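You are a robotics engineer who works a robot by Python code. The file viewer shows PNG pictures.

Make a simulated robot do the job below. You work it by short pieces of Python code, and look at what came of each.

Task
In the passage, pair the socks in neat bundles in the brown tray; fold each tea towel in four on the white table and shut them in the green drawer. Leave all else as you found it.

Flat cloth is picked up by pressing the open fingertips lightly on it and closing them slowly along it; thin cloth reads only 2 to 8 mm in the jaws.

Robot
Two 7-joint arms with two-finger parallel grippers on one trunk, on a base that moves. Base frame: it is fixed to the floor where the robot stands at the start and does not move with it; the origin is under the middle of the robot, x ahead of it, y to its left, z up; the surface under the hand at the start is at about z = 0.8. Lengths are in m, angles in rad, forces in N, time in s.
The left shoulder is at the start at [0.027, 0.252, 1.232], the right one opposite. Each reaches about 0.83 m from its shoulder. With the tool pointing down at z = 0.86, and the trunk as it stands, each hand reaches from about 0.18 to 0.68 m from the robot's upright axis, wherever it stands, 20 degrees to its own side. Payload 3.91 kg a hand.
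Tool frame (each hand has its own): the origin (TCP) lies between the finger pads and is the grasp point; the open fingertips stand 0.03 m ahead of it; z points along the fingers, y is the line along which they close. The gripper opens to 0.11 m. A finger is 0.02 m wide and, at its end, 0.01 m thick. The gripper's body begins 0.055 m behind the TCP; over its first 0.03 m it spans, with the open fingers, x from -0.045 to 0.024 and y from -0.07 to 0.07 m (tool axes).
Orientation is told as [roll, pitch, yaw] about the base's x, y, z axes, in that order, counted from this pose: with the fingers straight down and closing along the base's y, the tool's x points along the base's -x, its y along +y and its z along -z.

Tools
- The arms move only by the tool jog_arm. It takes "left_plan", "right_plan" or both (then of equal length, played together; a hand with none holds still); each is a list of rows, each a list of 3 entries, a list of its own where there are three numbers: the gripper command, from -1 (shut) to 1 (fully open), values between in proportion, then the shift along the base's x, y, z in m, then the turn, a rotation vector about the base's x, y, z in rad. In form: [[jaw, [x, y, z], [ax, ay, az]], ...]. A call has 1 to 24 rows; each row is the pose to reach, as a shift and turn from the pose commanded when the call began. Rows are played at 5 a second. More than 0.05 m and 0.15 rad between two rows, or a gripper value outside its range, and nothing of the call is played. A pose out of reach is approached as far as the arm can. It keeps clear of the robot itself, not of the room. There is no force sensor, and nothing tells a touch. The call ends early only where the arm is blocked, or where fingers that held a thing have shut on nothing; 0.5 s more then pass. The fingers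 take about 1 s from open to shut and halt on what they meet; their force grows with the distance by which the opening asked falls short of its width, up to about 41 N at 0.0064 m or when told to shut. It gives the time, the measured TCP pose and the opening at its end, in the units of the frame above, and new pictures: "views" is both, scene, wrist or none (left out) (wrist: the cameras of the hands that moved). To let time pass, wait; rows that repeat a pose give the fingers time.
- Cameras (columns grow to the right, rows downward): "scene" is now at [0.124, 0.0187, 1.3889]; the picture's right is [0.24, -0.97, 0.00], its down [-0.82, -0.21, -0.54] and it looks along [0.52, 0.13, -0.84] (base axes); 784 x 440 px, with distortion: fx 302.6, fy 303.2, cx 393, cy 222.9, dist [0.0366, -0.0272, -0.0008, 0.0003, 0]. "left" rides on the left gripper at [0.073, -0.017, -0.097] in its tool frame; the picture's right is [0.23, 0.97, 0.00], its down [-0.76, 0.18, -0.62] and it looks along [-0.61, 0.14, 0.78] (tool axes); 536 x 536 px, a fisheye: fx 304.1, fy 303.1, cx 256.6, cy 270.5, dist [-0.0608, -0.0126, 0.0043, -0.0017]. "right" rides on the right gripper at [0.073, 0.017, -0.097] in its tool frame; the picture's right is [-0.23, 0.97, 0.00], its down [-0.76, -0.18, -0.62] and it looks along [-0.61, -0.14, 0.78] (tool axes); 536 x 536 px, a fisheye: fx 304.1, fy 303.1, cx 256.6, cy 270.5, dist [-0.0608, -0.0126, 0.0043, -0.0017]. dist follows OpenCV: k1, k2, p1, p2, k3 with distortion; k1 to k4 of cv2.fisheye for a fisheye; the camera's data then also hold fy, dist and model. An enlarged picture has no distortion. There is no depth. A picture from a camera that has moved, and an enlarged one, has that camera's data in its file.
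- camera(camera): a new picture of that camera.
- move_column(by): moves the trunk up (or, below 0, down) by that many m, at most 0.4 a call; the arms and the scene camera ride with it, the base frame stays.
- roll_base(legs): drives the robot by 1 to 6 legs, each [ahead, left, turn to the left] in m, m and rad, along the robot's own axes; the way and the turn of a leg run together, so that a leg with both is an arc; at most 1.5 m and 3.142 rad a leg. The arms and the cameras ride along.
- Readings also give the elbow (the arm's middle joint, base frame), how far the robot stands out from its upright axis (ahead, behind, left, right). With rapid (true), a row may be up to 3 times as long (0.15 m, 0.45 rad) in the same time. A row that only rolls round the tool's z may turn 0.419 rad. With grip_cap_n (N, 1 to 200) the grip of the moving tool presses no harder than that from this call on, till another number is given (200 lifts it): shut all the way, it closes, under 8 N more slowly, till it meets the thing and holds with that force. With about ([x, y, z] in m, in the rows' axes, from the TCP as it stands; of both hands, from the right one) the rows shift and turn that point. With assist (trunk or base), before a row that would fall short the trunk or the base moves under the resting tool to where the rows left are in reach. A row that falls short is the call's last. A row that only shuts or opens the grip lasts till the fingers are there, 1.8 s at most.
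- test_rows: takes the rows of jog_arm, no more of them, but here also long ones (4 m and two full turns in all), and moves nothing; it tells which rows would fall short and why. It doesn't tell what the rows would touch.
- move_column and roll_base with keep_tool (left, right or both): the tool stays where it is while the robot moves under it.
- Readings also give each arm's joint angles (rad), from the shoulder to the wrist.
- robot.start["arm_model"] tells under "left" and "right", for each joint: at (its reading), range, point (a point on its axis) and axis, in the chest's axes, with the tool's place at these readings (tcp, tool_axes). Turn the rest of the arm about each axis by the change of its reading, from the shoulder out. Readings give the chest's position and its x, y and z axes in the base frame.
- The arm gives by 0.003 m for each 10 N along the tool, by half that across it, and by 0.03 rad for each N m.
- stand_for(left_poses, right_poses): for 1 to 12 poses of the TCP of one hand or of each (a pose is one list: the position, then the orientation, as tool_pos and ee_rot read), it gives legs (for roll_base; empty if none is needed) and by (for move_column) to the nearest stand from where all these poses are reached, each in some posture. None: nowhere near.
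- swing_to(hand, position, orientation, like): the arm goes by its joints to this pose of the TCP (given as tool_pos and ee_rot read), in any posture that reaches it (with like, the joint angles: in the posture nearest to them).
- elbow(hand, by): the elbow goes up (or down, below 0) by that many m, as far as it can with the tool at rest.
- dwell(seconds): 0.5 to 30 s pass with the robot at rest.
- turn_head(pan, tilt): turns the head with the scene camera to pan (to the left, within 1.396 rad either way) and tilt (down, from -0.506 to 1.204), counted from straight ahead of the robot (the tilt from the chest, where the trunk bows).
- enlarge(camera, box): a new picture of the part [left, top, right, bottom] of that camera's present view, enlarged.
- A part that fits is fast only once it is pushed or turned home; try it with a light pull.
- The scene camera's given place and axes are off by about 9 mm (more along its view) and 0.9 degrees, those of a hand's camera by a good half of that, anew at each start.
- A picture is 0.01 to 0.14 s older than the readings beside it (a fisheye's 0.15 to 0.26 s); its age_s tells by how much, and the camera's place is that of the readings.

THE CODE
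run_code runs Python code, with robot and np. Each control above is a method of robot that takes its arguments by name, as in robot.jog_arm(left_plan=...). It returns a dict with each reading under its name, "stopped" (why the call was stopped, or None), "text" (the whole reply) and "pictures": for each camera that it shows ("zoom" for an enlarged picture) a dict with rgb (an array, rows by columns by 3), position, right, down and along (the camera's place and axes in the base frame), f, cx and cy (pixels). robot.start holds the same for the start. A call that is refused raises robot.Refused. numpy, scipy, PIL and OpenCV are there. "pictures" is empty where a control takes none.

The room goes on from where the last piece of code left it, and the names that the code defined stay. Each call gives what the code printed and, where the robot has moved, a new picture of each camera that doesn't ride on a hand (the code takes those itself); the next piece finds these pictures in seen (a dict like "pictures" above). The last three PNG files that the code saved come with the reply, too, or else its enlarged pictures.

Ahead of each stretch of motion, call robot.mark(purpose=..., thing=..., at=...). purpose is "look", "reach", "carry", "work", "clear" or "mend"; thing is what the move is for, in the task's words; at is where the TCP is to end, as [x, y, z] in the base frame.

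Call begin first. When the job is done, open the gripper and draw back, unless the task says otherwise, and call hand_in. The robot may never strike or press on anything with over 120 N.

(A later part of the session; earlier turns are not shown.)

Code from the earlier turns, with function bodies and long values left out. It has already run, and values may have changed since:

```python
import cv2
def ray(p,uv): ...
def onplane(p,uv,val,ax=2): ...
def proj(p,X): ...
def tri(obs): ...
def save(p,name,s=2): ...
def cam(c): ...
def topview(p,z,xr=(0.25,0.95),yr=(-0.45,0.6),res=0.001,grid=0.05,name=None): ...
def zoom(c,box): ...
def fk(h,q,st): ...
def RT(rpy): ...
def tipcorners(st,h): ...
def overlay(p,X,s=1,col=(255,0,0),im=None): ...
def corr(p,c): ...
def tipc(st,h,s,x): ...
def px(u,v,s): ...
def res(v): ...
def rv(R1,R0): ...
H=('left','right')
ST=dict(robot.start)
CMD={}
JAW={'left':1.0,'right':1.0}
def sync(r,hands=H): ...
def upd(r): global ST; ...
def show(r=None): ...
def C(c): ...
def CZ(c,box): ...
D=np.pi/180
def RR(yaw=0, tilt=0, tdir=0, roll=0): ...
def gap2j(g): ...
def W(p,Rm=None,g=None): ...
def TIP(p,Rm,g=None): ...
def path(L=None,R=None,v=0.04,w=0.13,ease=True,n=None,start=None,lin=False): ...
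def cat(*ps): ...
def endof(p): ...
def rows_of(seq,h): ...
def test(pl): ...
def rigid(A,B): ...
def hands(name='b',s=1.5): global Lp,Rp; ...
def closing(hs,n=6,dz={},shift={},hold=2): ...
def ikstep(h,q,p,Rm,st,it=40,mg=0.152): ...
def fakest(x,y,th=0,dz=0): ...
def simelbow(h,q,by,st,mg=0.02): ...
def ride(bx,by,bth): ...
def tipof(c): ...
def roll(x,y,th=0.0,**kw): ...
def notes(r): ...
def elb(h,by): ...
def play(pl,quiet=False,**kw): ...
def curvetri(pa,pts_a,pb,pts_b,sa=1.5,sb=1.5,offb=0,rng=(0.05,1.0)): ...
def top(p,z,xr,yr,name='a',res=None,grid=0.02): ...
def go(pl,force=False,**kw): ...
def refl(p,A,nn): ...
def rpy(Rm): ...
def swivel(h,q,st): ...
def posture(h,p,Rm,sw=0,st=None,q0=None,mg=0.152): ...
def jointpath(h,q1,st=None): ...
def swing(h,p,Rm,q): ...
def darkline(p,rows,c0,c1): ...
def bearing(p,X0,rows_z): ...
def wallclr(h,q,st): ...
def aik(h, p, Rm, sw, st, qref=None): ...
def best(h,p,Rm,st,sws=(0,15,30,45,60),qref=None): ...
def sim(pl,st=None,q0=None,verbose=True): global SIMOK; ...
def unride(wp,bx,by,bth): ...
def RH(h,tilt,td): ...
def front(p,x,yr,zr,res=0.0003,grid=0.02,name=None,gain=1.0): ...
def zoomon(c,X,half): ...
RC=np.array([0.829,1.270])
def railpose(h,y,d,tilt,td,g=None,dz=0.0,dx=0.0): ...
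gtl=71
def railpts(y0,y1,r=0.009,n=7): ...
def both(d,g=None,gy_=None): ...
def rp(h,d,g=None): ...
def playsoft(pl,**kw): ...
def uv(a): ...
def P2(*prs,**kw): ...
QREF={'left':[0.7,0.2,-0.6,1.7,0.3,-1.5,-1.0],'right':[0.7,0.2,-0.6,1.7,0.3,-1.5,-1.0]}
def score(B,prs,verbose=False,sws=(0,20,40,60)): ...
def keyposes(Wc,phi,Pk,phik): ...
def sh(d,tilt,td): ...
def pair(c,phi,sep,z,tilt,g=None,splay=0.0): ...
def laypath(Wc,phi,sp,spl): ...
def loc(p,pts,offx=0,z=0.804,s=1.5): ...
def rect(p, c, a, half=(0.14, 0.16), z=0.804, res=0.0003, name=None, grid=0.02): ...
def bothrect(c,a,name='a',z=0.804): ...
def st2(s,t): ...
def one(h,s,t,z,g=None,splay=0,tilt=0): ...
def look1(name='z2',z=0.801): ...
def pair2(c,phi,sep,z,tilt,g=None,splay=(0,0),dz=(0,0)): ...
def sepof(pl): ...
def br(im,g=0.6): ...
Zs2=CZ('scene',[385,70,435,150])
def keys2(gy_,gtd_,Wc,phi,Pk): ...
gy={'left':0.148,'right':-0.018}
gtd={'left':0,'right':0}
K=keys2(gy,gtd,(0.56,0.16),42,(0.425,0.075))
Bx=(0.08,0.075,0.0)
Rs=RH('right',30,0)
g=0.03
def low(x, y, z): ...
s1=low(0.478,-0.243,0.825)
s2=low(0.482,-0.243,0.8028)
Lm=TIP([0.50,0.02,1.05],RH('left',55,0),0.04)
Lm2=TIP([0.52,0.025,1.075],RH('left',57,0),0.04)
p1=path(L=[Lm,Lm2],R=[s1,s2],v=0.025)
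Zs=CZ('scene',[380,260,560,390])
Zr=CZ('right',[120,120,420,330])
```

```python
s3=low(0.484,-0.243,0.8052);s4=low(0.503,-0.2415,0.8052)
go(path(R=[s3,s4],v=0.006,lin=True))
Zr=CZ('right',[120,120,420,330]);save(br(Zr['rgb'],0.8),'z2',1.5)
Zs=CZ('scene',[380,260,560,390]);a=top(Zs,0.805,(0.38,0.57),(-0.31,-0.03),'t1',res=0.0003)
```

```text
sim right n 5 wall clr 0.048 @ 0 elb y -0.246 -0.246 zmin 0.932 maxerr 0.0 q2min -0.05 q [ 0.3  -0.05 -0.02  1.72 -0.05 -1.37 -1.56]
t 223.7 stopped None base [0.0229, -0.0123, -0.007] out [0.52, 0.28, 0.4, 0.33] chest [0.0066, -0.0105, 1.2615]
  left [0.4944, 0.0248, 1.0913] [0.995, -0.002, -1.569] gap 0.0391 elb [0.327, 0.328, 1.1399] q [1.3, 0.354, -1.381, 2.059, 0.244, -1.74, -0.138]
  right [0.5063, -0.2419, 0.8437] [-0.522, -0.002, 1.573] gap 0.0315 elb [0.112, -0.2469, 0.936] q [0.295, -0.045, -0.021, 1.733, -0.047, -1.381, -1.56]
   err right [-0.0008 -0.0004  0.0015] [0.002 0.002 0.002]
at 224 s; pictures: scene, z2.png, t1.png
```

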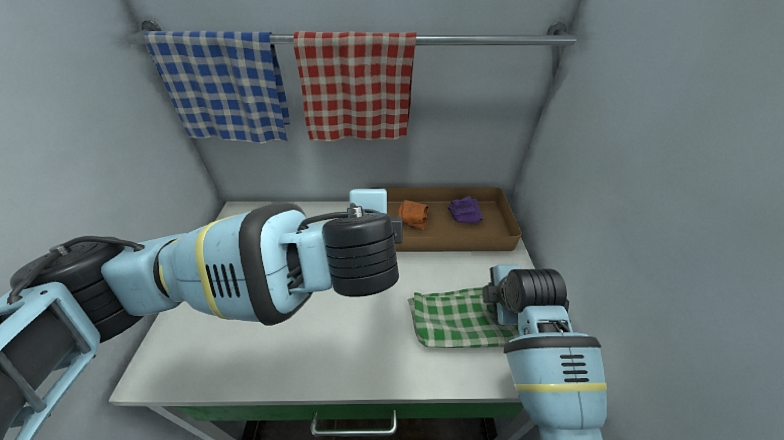

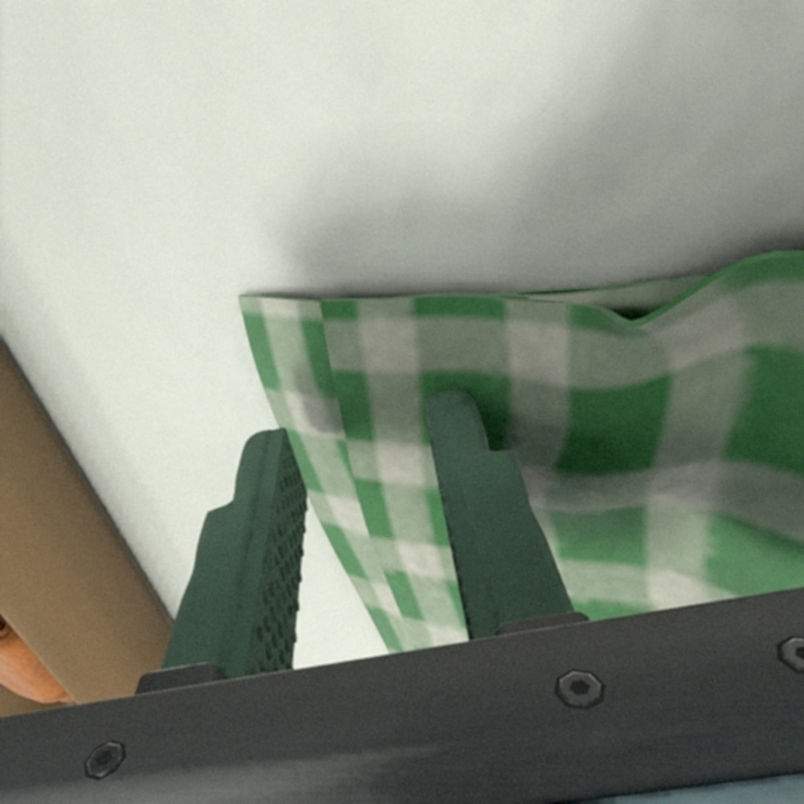

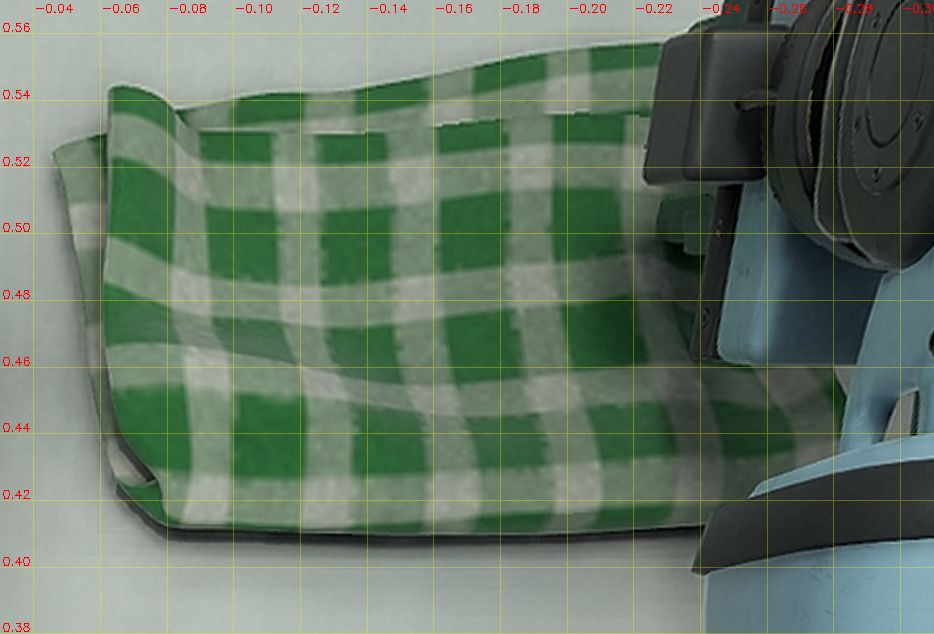

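```python
Bx=(0.078,0.075,0.0)
pre={h:unride(railpose(h,gy[h],-0.10,69,0,0.04,dz=-0.012),*Bx) for h in H}
print(pre['left'][0],pre['right'][0])
Ra=TIP(tipof(CMD['right'])+[0.002,0.003,0.03],RH('right',33,0),0.03)
Rb=TIP([0.56,-0.18,1.03],RH('right',52,0),0.04)
La=TIP([0.525,0.027,1.085],RH('left',58,0),0.04);Lb=TIP([0.59,0.045,1.18],RH('left',63,0),0.04)
pl=path(L=[La,Lb,pre['left']],R=[Ra,Rb,pre['right']],v=0.04)
q=sim(pl)
s2=fakest(*Bx)
st0={h:(lambda a:(a[0],a[1],JAW[h]))(railpose(h,gy[h],-0.10,69,0,0.04,dz=-0.012)) for h in H}
p2=path(**both(0.02,0.04),start=st0)
sim(p2,st=s2,q0=q)
```

```text
[0.653  0.0563 1.3046] [ 0.6519 -0.1097  1.3046]
 sim left n 14 wall clr 0.125 @ 4 elb y 0.316 0.338 zmin 1.143 maxerr 0.0001 q2min 0.31 q [ 1.66  0.31 -1.17  1.56  0.43 -1.41 -0.49]
 sim right n 14 wall clr 0.052 @ 0 elb y -0.245 -0.175 zmin 0.936 maxerr 0.0001 q2min -0.25 q [ 1.15 -0.25 -0.21  1.61 -0.28 -1.48 -1.37]
 sim left n 4 wall clr 0.065 @ 0 elb y 0.34 0.398 zmin 1.255 maxerr 0.0001 q2min 0.11 q [ 1.66  0.11 -1.2   0.96  0.39 -0.99 -0.61]
 sim right n 4 wall clr 0.161 @ 0 elb y -0.097 -0.088 zmin 1.122 maxerr 0.0002 q2min -0.24 q [ 1.32 -0.22 -0.16  1.05 -0.26 -1.05 -1.28]
at 224 s; pictures: none, as the robot has not moved
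```

```python
def chain(gy_,gtd_,Wc,phi,Pk,phik=0,spl=(0,0)):
    Wc=np.array(Wc);Pk=np.array(Pk);p2=phi+90 if phi<0 else phi-90;sg=np.sign(phi)
    sp=gy_['left']-gy_['right']
    s0={h:(*railpose(h,gy_[h],-0.10,69,gtd_[h],dz=-0.012)[:2],0) for h in H}
    rl={h:railpose(h,gy_[h],0.02,71,gtd_[h]) for h in H}
    rb={h:railpose(h,gy_[h],-0.015,71,gtd_[h]) for h in H}
    up1={h:TIP([RC[0]-0.075,gy_[h],RC[1]+0.125],RH(h,82,gtd_[h])) for h in H}
    up={h:TIP([RC[0]-0.13,gy_[h],RC[1]+0.175],RH(h,88,gtd_[h])) for h in H}
    a,b=laypath(Wc,phi,sp,spl)
    cy=(gy_['left']+gy_['right'])/2
    mid=pair((np.array([RC[0]-0.15,cy])+Wc+0.1*uv(phi))/2-[0.02,0],phi/2,sp,1.27,78,splay=spl)
    out=[]
    A=P2(rl,rb,up1,up,start=s0);out.append(A)
    A=P2(mid,*a,*b,start=endof(A));out.append(A)
    rt=pair(Wc-0.12*uv(phi),phi,sp+0.02,0.85,40)
    near,far=('right','left') if phi>0 else ('left','right')
    hv=pair(Wc,p2,0.205,0.84,0);dn=pair(Wc,p2,0.205,0.80,0)
    m={far:TIP([*(Wc+0.02*uv(phi)+sg*0.08*uv(phi+90)),0.875],RR((phi+p2)/2-90*(1 if far=='left' else -1),18,phi)),
       near:TIP([*(Wc-0.115*uv(phi)-sg*0.045*uv(phi+90)),0.86],RR((phi+p2)/2-90*(1 if near=='left' else -1),20,phi))}
    A=P2(rt,m,hv,dn,start=endof(A));out.append(A)
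    A=P2(pair(Wc+[0.005,0],p2*0.95,0.205,0.86,15),pair(Wc*0.6+0.4*(Pk+0.125*uv(phik))+[0.015,0],p2*0.6+phik*0.4,0.205,0.925,31),pair(Pk+0.125*uv(phik),phik,0.205,0.928,38),pair(Pk+0.05*uv(phik),phik,0.205,0.846,38),pair(Pk,phik,0.205,0.812,38),start=endof(A));out.append(A)
    return s0,out
def runchain(B,ch,sw):
    s0,out=ch;s2=fakest(*B)
    q={h:aik(h,s0[h][0],s0[h][1],w_,s2,QREF[h])[0] for h,w_ in zip(('left','right'),sw)};q00=dict(q)
    for A in out:
        q=sim(A,st=s2,q0=q);print('   swivel',[round(swivel(h,q[h],s2)) for h in ('left','right')])
    return q00
ch=chain(gy,gtd,(0.555,0.16),43,(0.425,0.075))
for sw in [(15,15),(15,35)]:
    print(sw);runchain(Bx,ch,sw)
```

```text
(15, 15)
 sim left n 11 wall clr 0.146 @ 0 elb y 0.261 0.266 zmin 1.141 maxerr 0.0001 q2min -0.18 q [ 1.36 -0.17 -0.39  1.65 -0.26 -1.43 -1.2 ]
 sim right n 11 wall clr 0.161 @ 0 elb y -0.128 -0.122 zmin 1.135 maxerr 0.0001 q2min -0.13 q [ 1.35 -0.11 -0.36  1.7  -0.22 -1.45 -1.23]
   swivel [20, 19]
 sim left n 20 wall clr 0.135 @ 10 elb y 0.261 0.328 zmin 0.931 maxerr 0.0 q2min -0.16 q [ 0.1  -0.14 -0.77  1.73 -0.86 -1.7  -0.22]
 sim right n 20 wall clr 0.063 @ 19 elb y -0.261 -0.124 zmin 0.955 maxerr 0.0 q2min -0.12 q [ 0.39  0.32 -0.68  1.73  0.45 -1.   -1.62]
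   swivel [-9, 30]
 sim left n 17 wall clr 0.146 @ 0 elb y 0.242 0.285 zmin 0.932 maxerr 0.0 q2min -0.24 q [ 0.87 -0.12 -0.14  0.86  0.   -1.61 -2.21]
 sim right n 17 wall clr 0.049 @ 1 elb y -0.275 -0.115 zmin 0.95 maxerr 0.0 q2min -0.13 q [ 0.7  -0.02 -0.89  1.37  0.43 -1.75  0.15]
   swivel [0, 27]
 sim left n 15 wall clr 0.146 @ 0 elb y 0.238 0.295 zmin 0.933 maxerr 0.0001 q2min -0.25 q [-0.2  -0.12 -0.42  2.08 -0.45 -1.18 -1.25]
 sim right n 15 wall clr -0.005 @ 11 elb y -0.329 -0.141 zmin 0.994 maxerr 0.0001 q2min -0.03 q [ 1.01  0.56 -1.83  2.09  0.08 -1.5   0.22]
   swivel [-20, 76]
(15, 35)
 sim left n 11 wall clr 0.146 @ 0 elb y 0.261 0.266 zmin 1.141 maxerr 0.0001 q2min -0.18 q [ 1.36 -0.17 -0.39  1.65 -0.26 -1.43 -1.2 ]
 sim right n 11 wall clr 0.133 @ 10 elb y -0.191 -0.163 zmin 1.161 maxerr 0.0001 q2min 0.02 q [ 1.46  0.1  -0.59  1.7  -0.03 -1.48 -0.97]
   swivel [20, 38]
 sim left n 20 wall clr 0.135 @ 10 elb y 0.261 0.328 zmin 0.931 maxerr 0.0 q2min -0.16 q [ 0.1  -0.14 -0.77  1.73 -0.86 -1.7  -0.22]
 sim right n 20 wall clr 0.012 @ 19 elb y -0.312 -0.192 zmin 0.998 maxerr 0.0 q2min 0.11 q [ 0.62  0.5  -1.03  1.73  0.48 -0.87 -1.29]
   swivel [-9, 52]
 sim left n 17 wall clr 0.146 @ 0 elb y 0.242 0.285 zmin 0.932 maxerr 0.0 q2min -0.24 q [ 0.87 -0.12 -0.14  0.86  0.   -1.61 -2.21]
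 sim right n 17 wall clr -0.007 @ 1 elb y -0.331 -0.143 zmin 0.983 maxerr 0.0 q2min -0.02 q [ 0.71 -0.02 -0.9   1.37  0.44 -1.75  0.15]
   swivel [0, 28]
 sim left n 15 wall clr 0.146 @ 0 elb y 0.238 0.295 zmin 0.933 maxerr 0.0001 q2min -0.25 q [-0.2  -0.12 -0.42  2.08 -0.45 -1.18 -1.25]
 sim right n 15 wall clr -0.005 @ 11 elb y -0.329 -0.141 zmin 0.995 maxerr 0.0001 q2min -0.03 q [ 1.01  0.56 -1.83  2.09  0.08 -1.5   0.22]
   swivel [-20, 76]
at 224 s; pictures: none, as the robot has not moved
```

```python
import io,contextlib
def simq(pl,st,q0):
    res={};info={}
    for h,seq in pl.items():
        q=np.array(q0[h]);er=[];clr=[];Q=[]
        for p,Rm,j in seq:
            q,e=ikstep(h,q,p,Rm,st);er.append(e);clr.append(wallclr(h,q,st));Q.append(q)
        Q=np.array(Q);res[h]=q;info[h]=(round(min(clr),3),round(max(er),4),round(Q[:,3].min(),2),round((Q[:,1]+np.interp(Q[:,0],[0.5,1.2],[0.12,0.28])).min(),2),round(swivel(h,q,st)))
    return res,info
def runchain(B,ch,sw):
    s0,out=ch;s2=fakest(*B)
    q={h:aik(h,s0[h][0],s0[h][1],w_,s2,QREF[h])[0] for h,w_ in zip(('left','right'),sw)};q00=dict(q)
    for A in out:
        q,info=simq(A,s2,q);print('   L',*info['left'],'  R',*info['right'])
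    return q00
for B,Wc_,phi_ in [((0.075,0.11,-0.1),(0.56,0.17),43),((0.075,0.11,0),(0.56,0.19),43),((0.07,0.10,-0.12),(0.575,0.16),50),((0.07,0.10,-0.12),(0.58,0.15),35)]:
    print(B,Wc_,phi_);runchain(B,chain(gy,gtd,Wc_,phi_,(0.425,0.075)),(25,15))
```

```text
(0.075, 0.11, -0.1) (0.56, 0.17) 43
   L 0.113 0.0 1.07 0.22 30   R 0.197 0.0001 0.92 0.11 18
   L 0.113 0.0 1.71 -0.05 -10   R 0.097 0.0 1.35 0.1 31
   L 0.113 0.0 0.96 -0.11 -8   R 0.082 0.0 1.29 -0.02 23
   L 0.113 0.0002 1.09 -0.13 -22   R -0.001 0.0 1.34 0.07 72
(0.075, 0.11, 0) (0.56, 0.19) 43
   L 0.111 0.0001 0.88 0.1 30   R 0.196 0.0 1.11 0.21 18
   L 0.088 0.0 1.65 0.0 -3   R 0.098 0.0 1.43 0.14 31
   L 0.111 0.0002 0.77 -0.11 -2   R 0.084 0.0 1.35 -0.03 26
   L 0.111 0.0002 0.93 -0.13 -18   R -0.001 0.0001 1.39 0.14 78
(0.07, 0.1, -0.12) (0.575, 0.16) 50
   L 0.123 0.0 1.1 0.26 30   R 0.187 0.0 0.81 0.06 18
   L 0.123 0.0001 1.55 -0.13 -10   R 0.094 0.0 1.12 0.1 34
   L 0.123 0.0001 0.93 -0.15 -8   R 0.075 0.0 1.14 -0.07 9
   L 0.123 0.0001 1.07 -0.13 -23   R 0.096 0.0 1.21 -0.1 18
(0.07, 0.1, -0.12) (0.58, 0.15) 35
   L 0.123 0.0 1.1 0.26 30   R 0.187 0.0 0.81 0.06 18
   L 0.093 0.0001 1.76 0.09 1   R 0.102 0.0 1.3 0.09 28
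   L 0.123 0.0 0.64 -0.11 -1   R 0.088 0.0 1.19 -0.11 10
   L 0.123 0.0002 0.83 -0.13 -23   R -0.001 0.0 1.23 -0.07 72
at 224 s; pictures: none, as the robot has not moved
```

```python
Bx=(0.072,0.10,-0.1)
runchain(Bx,chain(gy,gtd,(0.575,0.172),48,(0.43,0.075)),(25,10))
pre={h:unride(railpose(h,gy[h],-0.10,69,0,0.04,dz=-0.012),*Bx) for h in H}
print(pre['left'][0],pre['right'][0])
qL,e,m=aik('left',pre['left'][0],pre['left'][1],25,ST,QREF['left']);print(qL.round(2),e,m);jointpath('left',qL)
Ra=TIP(tipof(CMD['right'])+[0.002,0.003,0.03],RH('right',33,0),0.03)
Rb=TIP([0.565,-0.18,1.03],RH('right',52,2),0.04)
pl=path(R=[Ra,Rb,pre['right']],v=0.04);sim(pl)
```

```text
L 0.123 0.0 1.08 0.24 30   R 0.187 0.0002 0.88 0.05 13
   L 0.123 0.0 1.62 -0.1 -10   R 0.113 0.0 1.17 0.03 27
   L 0.123 0.0002 0.9 -0.13 -5   R 0.097 0.0 1.15 -0.1 8
   L 0.123 0.0001 1.04 -0.13 -22   R 0.108 0.0 1.22 -0.11 14
[0.6513 0.0945 1.3046] [ 0.6667 -0.0708  1.3046]
[ 1.24 -0.01 -0.48  1.6  -0.13 -1.57 -1.05] 4.2842097541703525e-16 0.3865466115117534
 jp tip min [0.5194 0.0109 1.0746] max [0.6792 0.0971 1.2938] elb y 0.222 0.328
 sim right n 15 wall clr 0.051 @ 0 elb y -0.245 -0.174 zmin 0.936 maxerr 0.0002 q2min -0.25 q [ 1.19 -0.25 -0.26  1.5  -0.19 -1.41 -1.35]
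at 224 s; pictures: none, as the robot has not moved
```

```python
robot.mark(purpose='reach',thing='red tea towel',at=[float(x) for x in railpose('left',gy['left'],0.009,71,0)[0]])
swing('left',pre['left'][0],pre['left'][1],qL)
robot.mark(purpose='reach',thing='red tea towel',at=[float(x) for x in railpose('right',gy['right'],0.009,71,0)[0]])
go(pl)
r=roll(*Bx)
```

```text
t 225.6 stopped None base [0.0229, -0.0123, -0.007] out [0.67, 0.28, 0.43, 0.33] chest [0.0074, -0.0102, 1.2612]
  left [0.6509, 0.0946, 1.3054] [1.2, 0.0, -1.477] gap 0.0391 elb [0.3399, 0.3491, 1.314] q [1.864, 0.419, -1.45, 1.599, 0.578, -1.391, -0.271]
  right [0.5065, -0.2419, 0.8435] [-0.523, -0.002, 1.572] gap 0.0313 elb [0.112, -0.2469, 0.936] q [0.297, -0.045, -0.023, 1.737, -0.047, -1.381, -1.56]
 sim right n 15 wall clr 0.051 @ 0 elb y -0.245 -0.174 zmin 0.936 maxerr 0.0002 q2min -0.25 q [ 1.2  -0.25 -0.26  1.51 -0.19 -1.41 -1.35]
t 229.0 stopped None base [0.0229, -0.0123, -0.007] out [0.68, 0.28, 0.43, 0.32] chest [0.007, -0.0109, 1.2618]
  left [0.6513, 0.0937, 1.3042] [1.2, 0.0, -1.477] gap 0.0391 elb [0.339, 0.348, 1.3139] q [1.859, 0.417, -1.452, 1.595, 0.574, -1.388, -0.269]
  right [0.6664, -0.0716, 1.3049] [-1.2, 0.002, 1.663] gap 0.0396 elb [0.3261, -0.1892, 1.133] q [1.21, -0.197, -0.314, 1.503, -0.138, -1.428, -1.293]
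   err right [-0.0003 -0.0008  0.0003] [-0.002  0.004 -0.001]
t 231.0 stopped None base [0.0751, 0.101, -0.095] out [0.68, 0.28, 0.43, 0.32] chest [0.0572, 0.1013, 1.2616]
  left [0.7085, 0.1459, 1.3039] [1.201, 0.0, -1.569] gap 0.0391 elb [0.4209, 0.427, 1.3141] q [1.859, 0.417, -1.452, 1.595, 0.574, -1.388, -0.269]
  right [0.7086, -0.0197, 1.3043] [-1.201, 0.002, 1.571] gap 0.0396 elb [0.3579, -0.1069, 1.132] q [1.208, -0.197, -0.316, 1.503, -0.14, -1.426, -1.293]
at 231 s; pictures: scene
```

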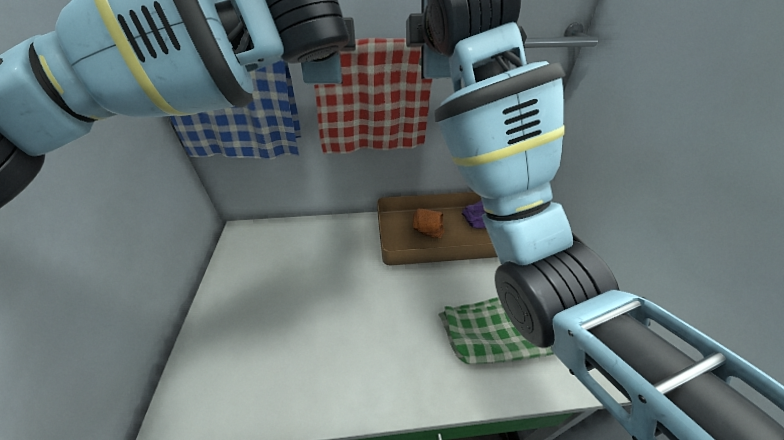

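```python
q=np.array(ST['left_joint angles']);print(swivel('left',q,ST))
for sw in (85,70,55,40,25):
    q,e,m=aik('left',CMD['left'][0],CMD['left'][1],sw,ST,q);print(sw,fk('left',q,ST)[2][3].round(3),round(wallclr('left',q,ST),3))
elb('left',-0.15)
print(swivel('left',np.array(ST['left_joint angles']),ST))
show()
hands('h')
```

```text
88.20666076338962
85 [0.424 0.426 1.302] 0.037
70 [0.43  0.41  1.251] 0.053
55 [0.429 0.383 1.204] 0.08
40 [0.422 0.346 1.165] 0.117
25 [0.408 0.301 1.136] 0.125
  elbow left [0.422, 0.3479, 1.1681] [1.351, 0.141, -0.691, 1.595, 0.058, -1.585, -0.846] out [0.68, 0.28, 0.35, 0.32]
40.86338757074528
t 232.8 stopped None base [0.0752, 0.1012, -0.095] out [0.68, 0.28, 0.35, 0.32] chest [0.0572, 0.1012, 1.2615]
  left [0.708, 0.1458, 1.3041] [1.196, 0.0, -1.569] gap 0.0391 elb [0.422, 0.3479, 1.1681] q [1.351, 0.141, -0.691, 1.595, 0.058, -1.585, -0.846]
  right [0.7083, -0.0198, 1.3046] [-1.201, 0.002, 1.571] gap 0.0396 elb [0.3591, -0.1061, 1.1321] q [1.21, -0.197, -0.316, 1.504, -0.14, -1.428, -1.293]
at 233 s; pictures: scene, h.png
```

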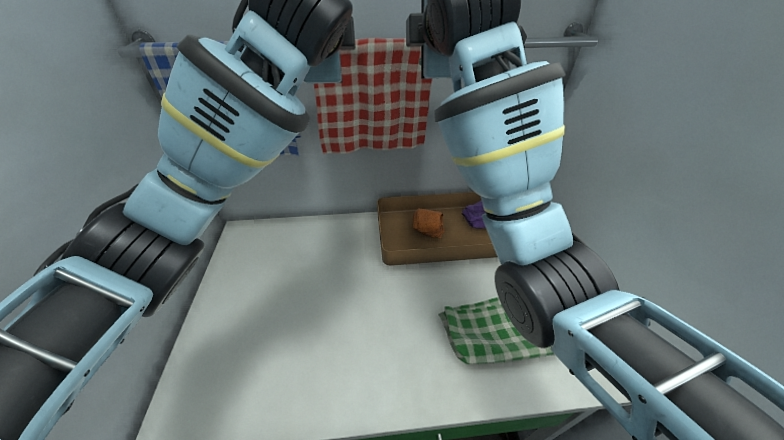

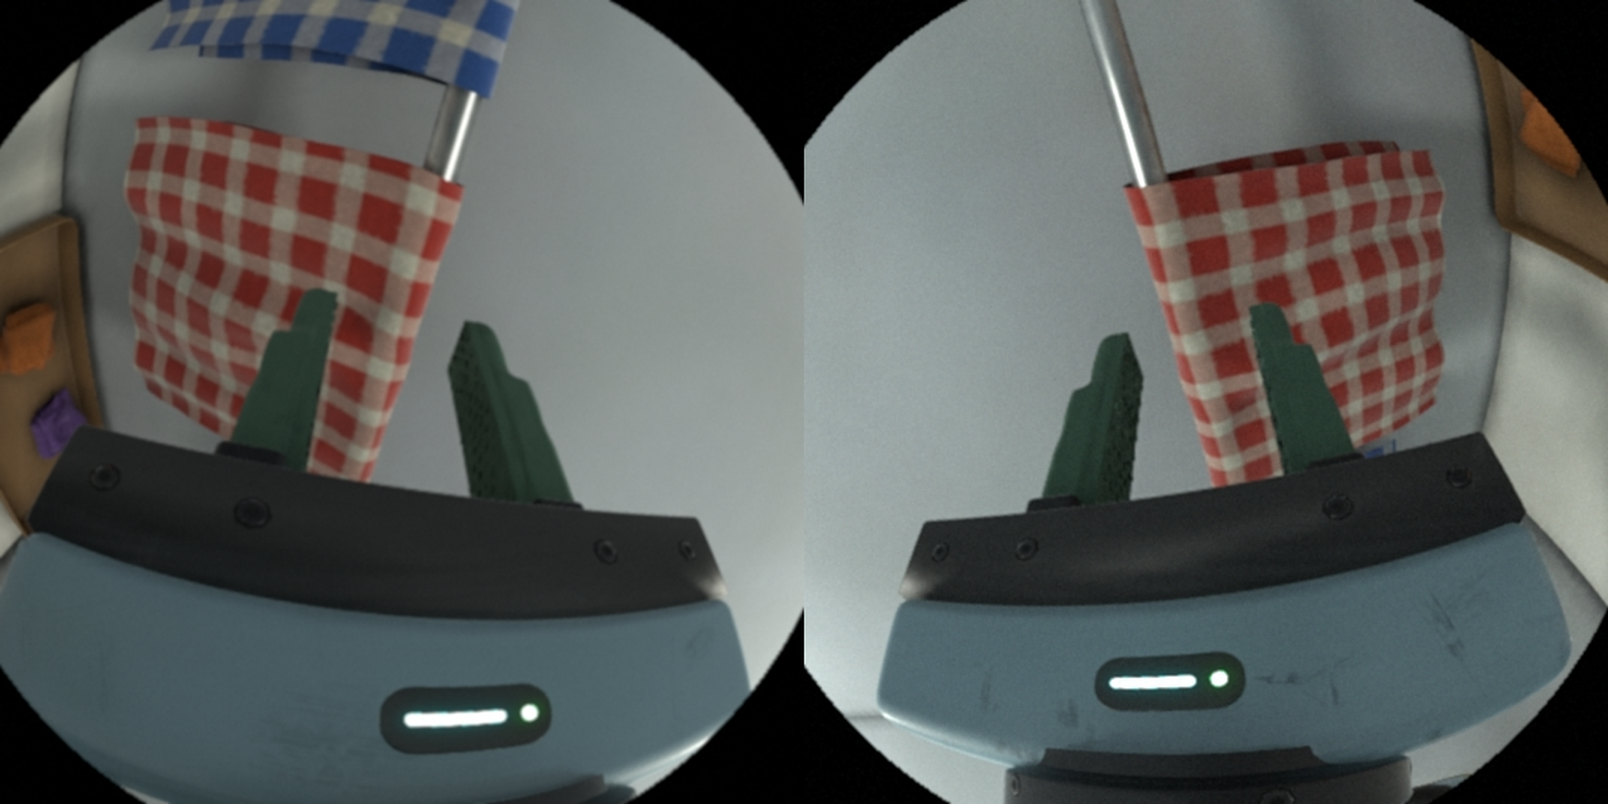

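```python
def railview(h,y0,y1,r=0.009,cor_=(0,0)):
    Z=zoomon(h,np.array([[RC[0],y0,RC[1]+0.02],[RC[0],y1,RC[1]-0.02],[RC[0],y0,RC[1]-0.02],[RC[0],y1,RC[1]+0.02]]),10)
    return Z
def raildraw(Z,ys,c=None,r=0.009):
    c=RC if c is None else c
    im=br(Z['rgb'],0.8).copy();v=np.array([c[0]-Z['position'][0],c[1]-Z['position'][2]]);dd=np.linalg.norm(v);v/=dd;n=np.array([-v[1],v[0]])
    for s in(-1,1):
        q=np.array(c)+s*r*np.sqrt(1-(r/dd)**2)*n-r*r/dd*v
        for y in ys:
            u_=proj(Z,np.array([[q[0],y,q[1]]]))[0];cv2.circle(im,(int(round(u_[0])),int(round(u_[1]))),2,(0,255,0),-1)
            if s==1: cv2.putText(im,'%.2f'%y,(int(u_[0])+5,int(u_[1])),0,0.4,(255,255,0),1)
    return im
ZA={'left':railview('left',0.16,0.25),'right':railview('right',-0.12,-0.03)}
print([ZA[h]['position'] for h in H])
cor={'left':{'dx':0.0,'dz':0.0},'right':{'dx':0.0,'dz':0.0}}
print(runchain(tuple(ST['robot x, y, heading']),chain(gy,gtd,(0.575,0.172),48,(0.43,0.075)),(41,swivel('right',np.array(ST['right_joint angles']),ST))))
go(path(**both(-0.03,0.04),v=0.035))
ZB={'left':railview('left',0.16,0.25),'right':railview('right',-0.12,-0.03)}
ysl=np.arange(0.16,0.251,0.01);ysr=np.arange(-0.12,-0.029,0.01)
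save(np.vstack([np.hstack([raildraw(Z['left'],ysl),raildraw(Z['right'],ysr)]) for Z in(ZA,ZB)]),'rv',1.2)
```

```text
[array([0.613 , 0.2129, 1.3211]), array([ 0.609 , -0.0966,  1.3252])]
   L 0.115 0.0 1.09 0.35 45   R 0.184 0.0002 0.88 0.06 14
   L 0.102 0.0 1.63 -0.1 -11   R 0.108 0.0 1.17 0.04 29
   L 0.125 0.0002 0.91 -0.12 -6   R 0.092 0.0 1.15 -0.1 9
   L 0.125 0.0001 1.05 -0.13 -22   R 0.108 0.0 1.22 -0.11 13
{'left': array([ 1.346 ,  0.1505, -0.6912,  1.6069,  0.0578, -1.5803, -0.8461]), 'right': array([ 1.2079, -0.1996, -0.3181,  1.5051, -0.143 , -1.4249, -1.2894])}
 sim left n 3 wall clr 0.116 @ 0 elb y 0.34 0.347 zmin 1.169 maxerr 0.0 q2min 0.12 q [ 1.38  0.12 -0.7   1.34  0.03 -1.33 -0.85]
 sim right n 3 wall clr 0.184 @ 0 elb y -0.106 -0.105 zmin 1.138 maxerr 0.0 q2min -0.2 q [ 1.29 -0.2  -0.3   1.19 -0.14 -1.16 -1.26]
t 233.9 stopped None base [0.0752, 0.1012, -0.095] out [0.74, 0.28, 0.35, 0.32] chest [0.0568, 0.1011, 1.2615]
  left [0.7717, 0.1478, 1.2897] [1.234, -0.002, -1.567] gap 0.0391 elb [0.4251, 0.3389, 1.1779] q [1.382, 0.117, -0.7, 1.335, 0.037, -1.337, -0.848]
  right [0.7714, -0.0182, 1.2896] [-1.237, -0.002, 1.569] gap 0.0396 elb [0.3678, -0.1061, 1.158] q [1.295, -0.201, -0.307, 1.194, -0.138, -1.166, -1.25]
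   err left [-0.0006 -0.0002  0.0002] [-0.002  0.005  0.004]
   err right [-0.0009 -0.0002  0.0001] [ 0.002  0.002 -0.002]
at 234 s; pictures: scene, rv.png
```

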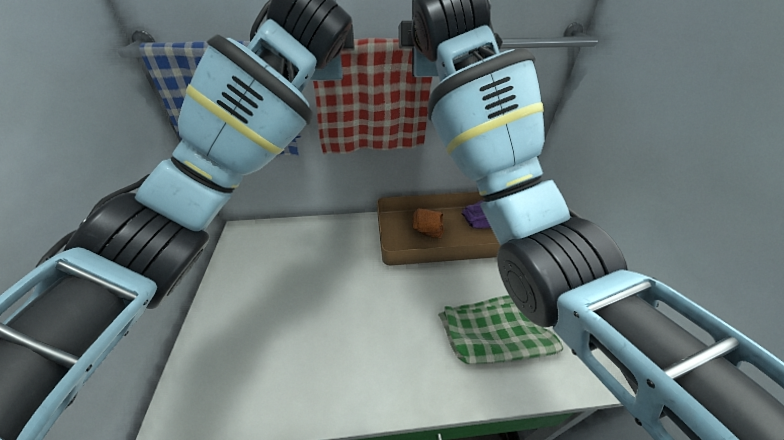

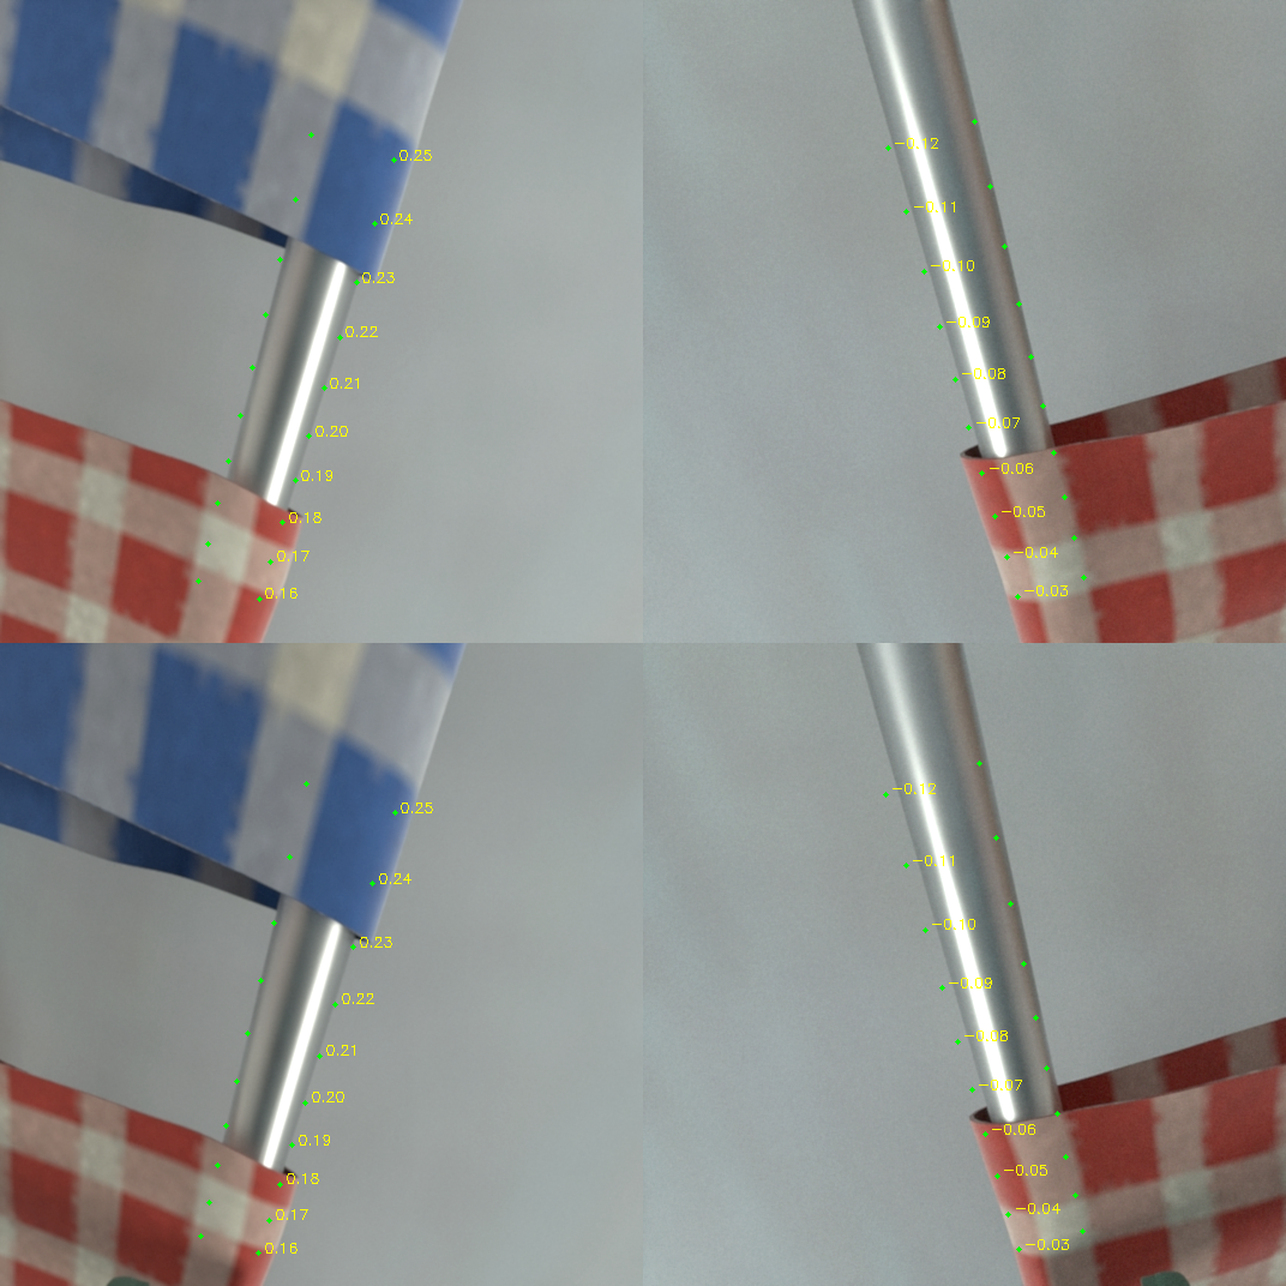

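```python
Zl=CZ('left',[60,40,400,330]);Zr=CZ('right',[140,40,480,330])
a=front(Zl,0.8195,(-0.08,0.21),(1.235,1.295),res=0.00025,gain=1.5);b=front(Zr,0.8195,(-0.08,0.21),(1.235,1.295),res=0.00025,gain=1.5)
Zs=CZ('scene',[295,20,455,170]);c=front(Zs,0.8195,(-0.08,0.21),(1.235,1.295),res=0.00025,gain=1.5)
d=front(Zs,0.8195,(-0.08,0.21),(1.03,1.11),res=0.00025,gain=1.5)
save(np.vstack([a,b,c,d]),'f1',1)
```

```text
at 234 s; pictures: f1.png
```

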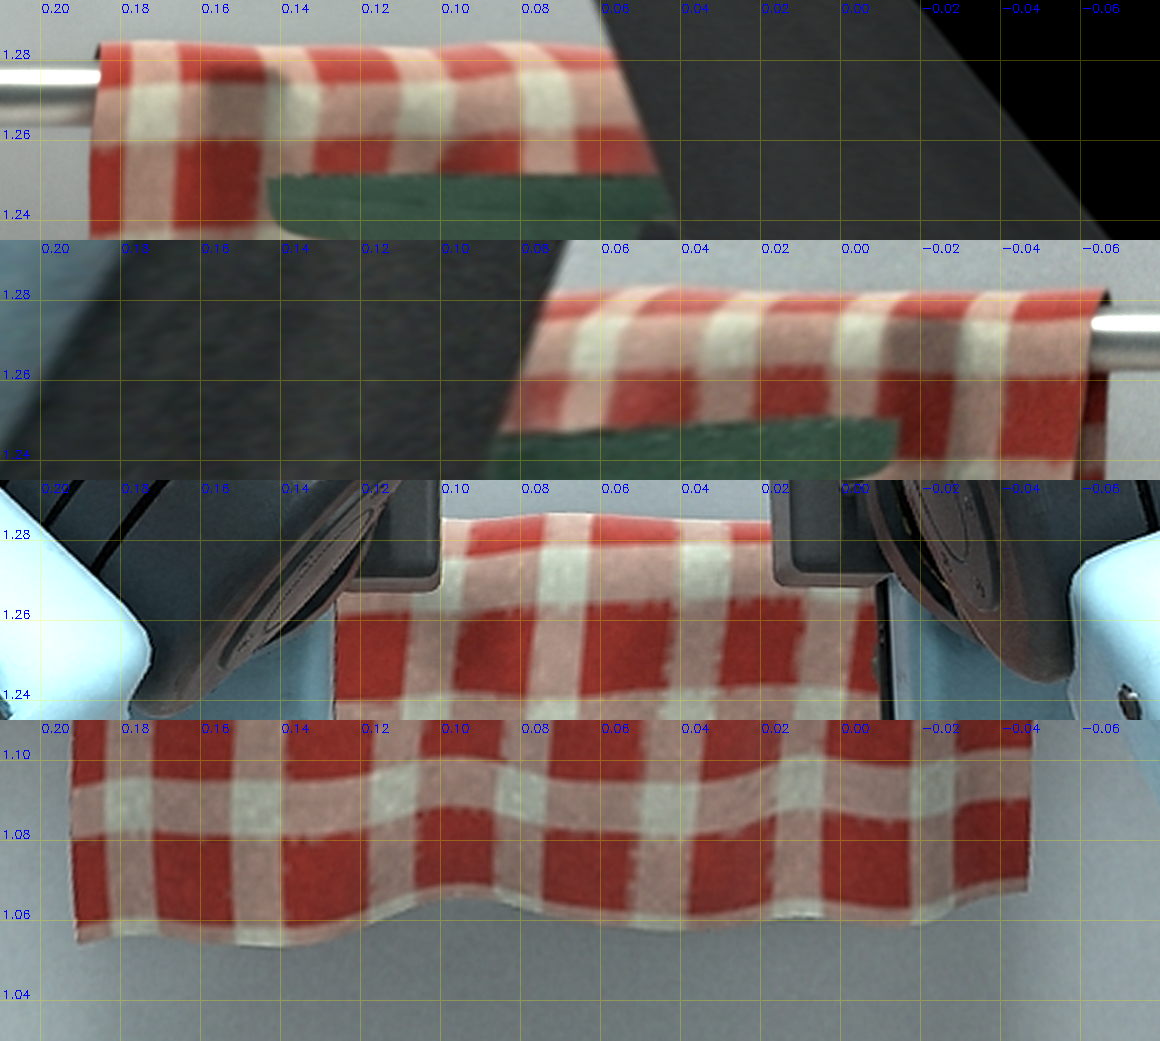

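```python
cor={'left':{'dx':0.003,'dz':0.0005},'right':{'dx':0.003,'dz':-0.001}}
def rq(d,n=0.0,g=None):
    o={}
    for h in H:
        p,Rm,_=railpose(h,gy[h],d,gtl,gtd[h],None,**cor[h]);nn=Rm[:,1]*np.sign(Rm[2,1])
        o[h]=(p+n*nn,Rm,g)
    return o
p1=P2(rq(0.0,0,0.04),rq(0.018,0,0.04),v=0.02)
p2=P2(rq(0.018,-0.0102,0.04),n=2,ease=False,start=endof(p1))
go(cat(p1,p2))
hands('h')
Zs=CZ('scene',[295,20,455,170]);d=front(Zs,0.8195,(-0.08,0.21),(1.03,1.11),res=0.00025,gain=1.5,name='f1')
```

```text
sim left n 6 wall clr 0.125 @ 0 elb y 0.322 0.337 zmin 1.18 maxerr 0.0002 q2min 0.07 q [ 1.41  0.08 -0.71  1.1   0.02 -1.14 -0.85]
 sim right n 6 wall clr 0.184 @ 0 elb y -0.106 -0.101 zmin 1.164 maxerr 0.0001 q2min -0.22 q [ 1.38 -0.22 -0.3   0.89 -0.14 -0.95 -1.22]
t 235.4 stopped None base [0.0752, 0.1012, -0.095] out [0.79, 0.28, 0.33, 0.32] chest [0.057, 0.1012, 1.2615]
  left [0.817, 0.1471, 1.2656] [1.241, -0.002, -1.567] gap 0.0392 elb [0.426, 0.3241, 1.1879] q [1.414, 0.073, -0.707, 1.096, 0.017, -1.145, -0.841]
  right [0.8166, -0.0179, 1.2639] [-1.239, -0.002, 1.571] gap 0.0398 elb [0.3751, -0.1031, 1.186] q [1.382, -0.213, -0.3, 0.894, -0.138, -0.953, -1.213]
   err left [-0.0003 -0.0009  0.0008] [-0.002 -0.002  0.004]
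   err right [-0.0007  0.0001  0.0006] [0.002 0.    0.   ]
at 236 s; pictures: scene, h.png, f1.png
```

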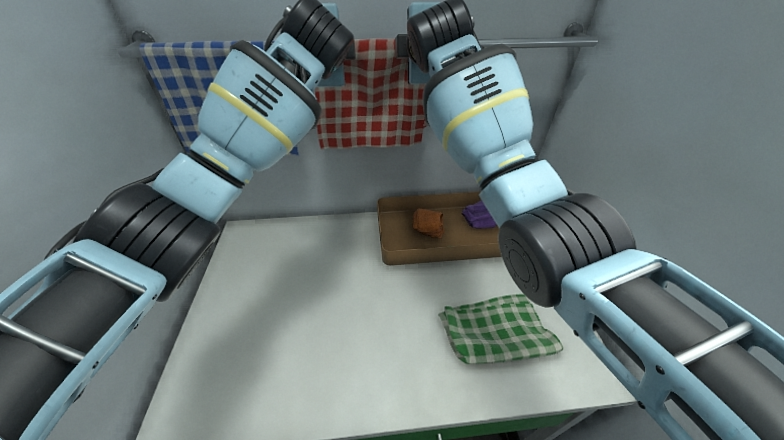

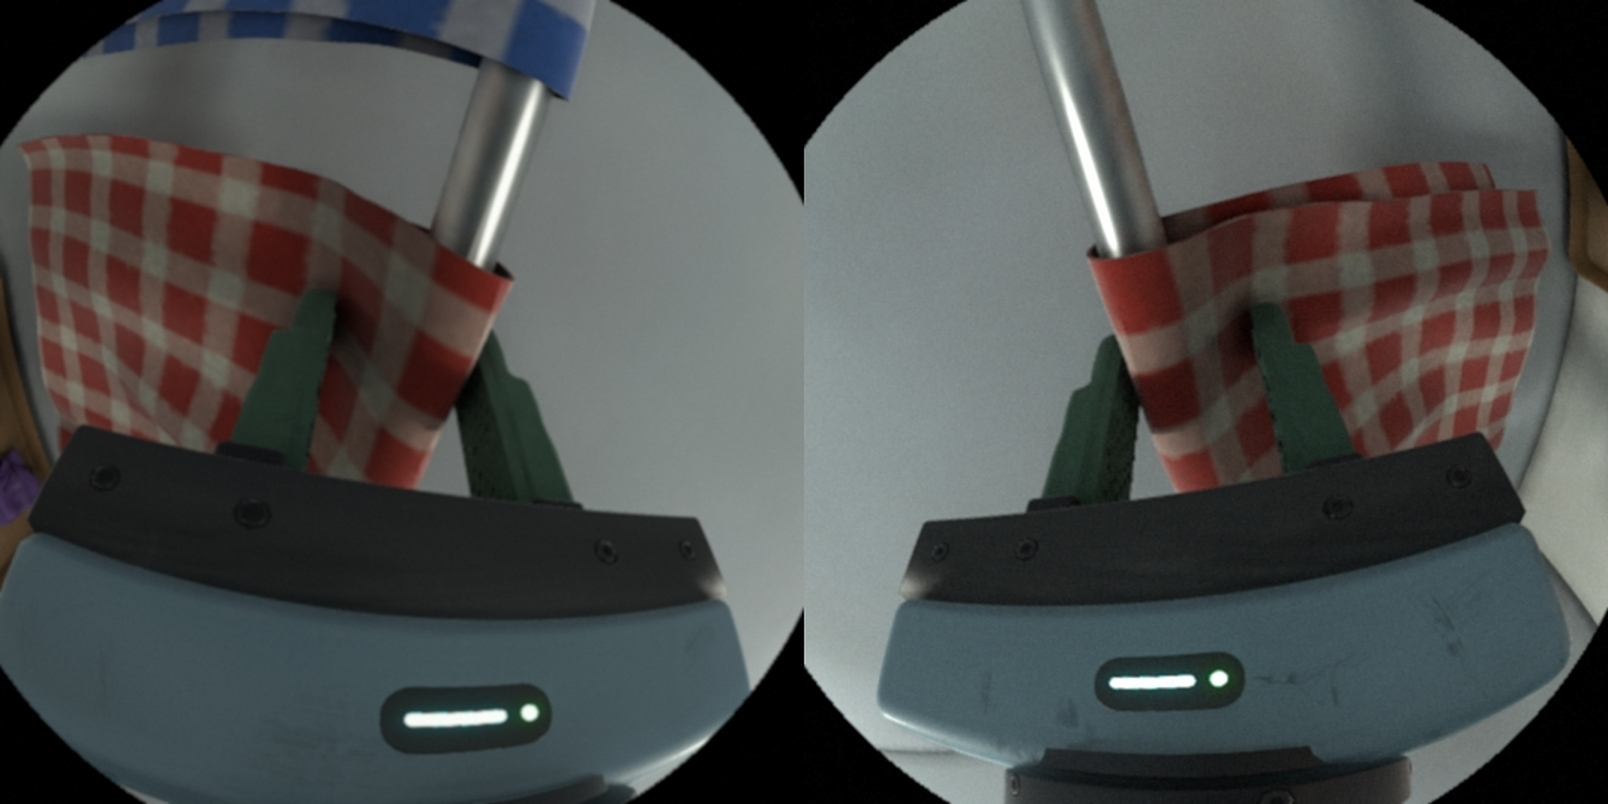

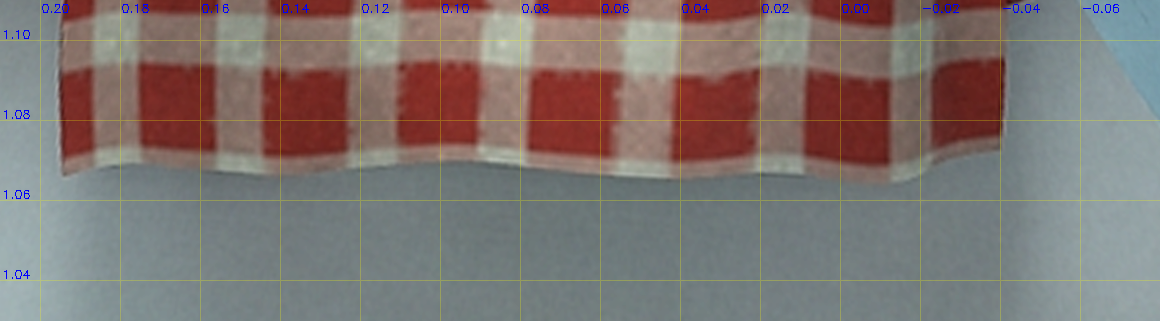

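```python
Zl=CZ('left',[150,100,400,330]);Zr=CZ('right',[140,100,400,330])
def unwrap(p,yr,r=0.0105,cx=0.832,cz=1.270,res=0.0002,name=None):
    # cloth on the rail, unrolled: rows = arc length from the front (up = over the top)
    s=np.arange(0.014,-0.022,-res);ys=np.arange(yr[1],yr[0],-res);Sg,Y=np.meshgrid(s,ys,indexing='ij')
    a=Sg/r;a=np.maximum(a,-0.6);ex=Sg-a*r
    X=cx-r*np.cos(a)+ex*np.sin(a);Z_=cz+r*np.sin(a)+ex*np.cos(a)
    u_=proj(p,np.stack([X.ravel(),Y.ravel(),Z_.ravel()],1)).reshape(Y.shape+(2,)).astype(np.float32)
    im=br(cv2.remap(p['rgb'],u_[...,0],u_[...,1],cv2.INTER_CUBIC),0.7).copy()
    for k in np.arange(-0.02,0.0141,0.005):
        r_=int(round((0.014-k)/res));cv2.line(im,(0,r_),(im.shape[1],r_),(255,255,0),1);cv2.putText(im,'%.0f'%(k*1000),(2,r_-2),0,0.4,(0,0,255),1)
    for y in np.arange(np.ceil(yr[0]/0.02)*0.02,yr[1],0.02): cv2.putText(im,'%.2f'%y,(int((yr[1]-y)/res),12),0,0.4,(0,0,255),1)
    return im
Zs=CZ('scene',[335,20,425,90])
save(np.vstack([np.hstack([unwrap(Zl,(0.10,0.20)),unwrap(Zr,(-0.07,0.03))]),unwrap(Zs,(-0.035,0.165))]),'f1',1.5)
save(br(np.hstack([Zl['rgb'],Zr['rgb']]),0.7),'z2',1.4)
```

```text
at 238 s; pictures: f1.png, z2.png
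```

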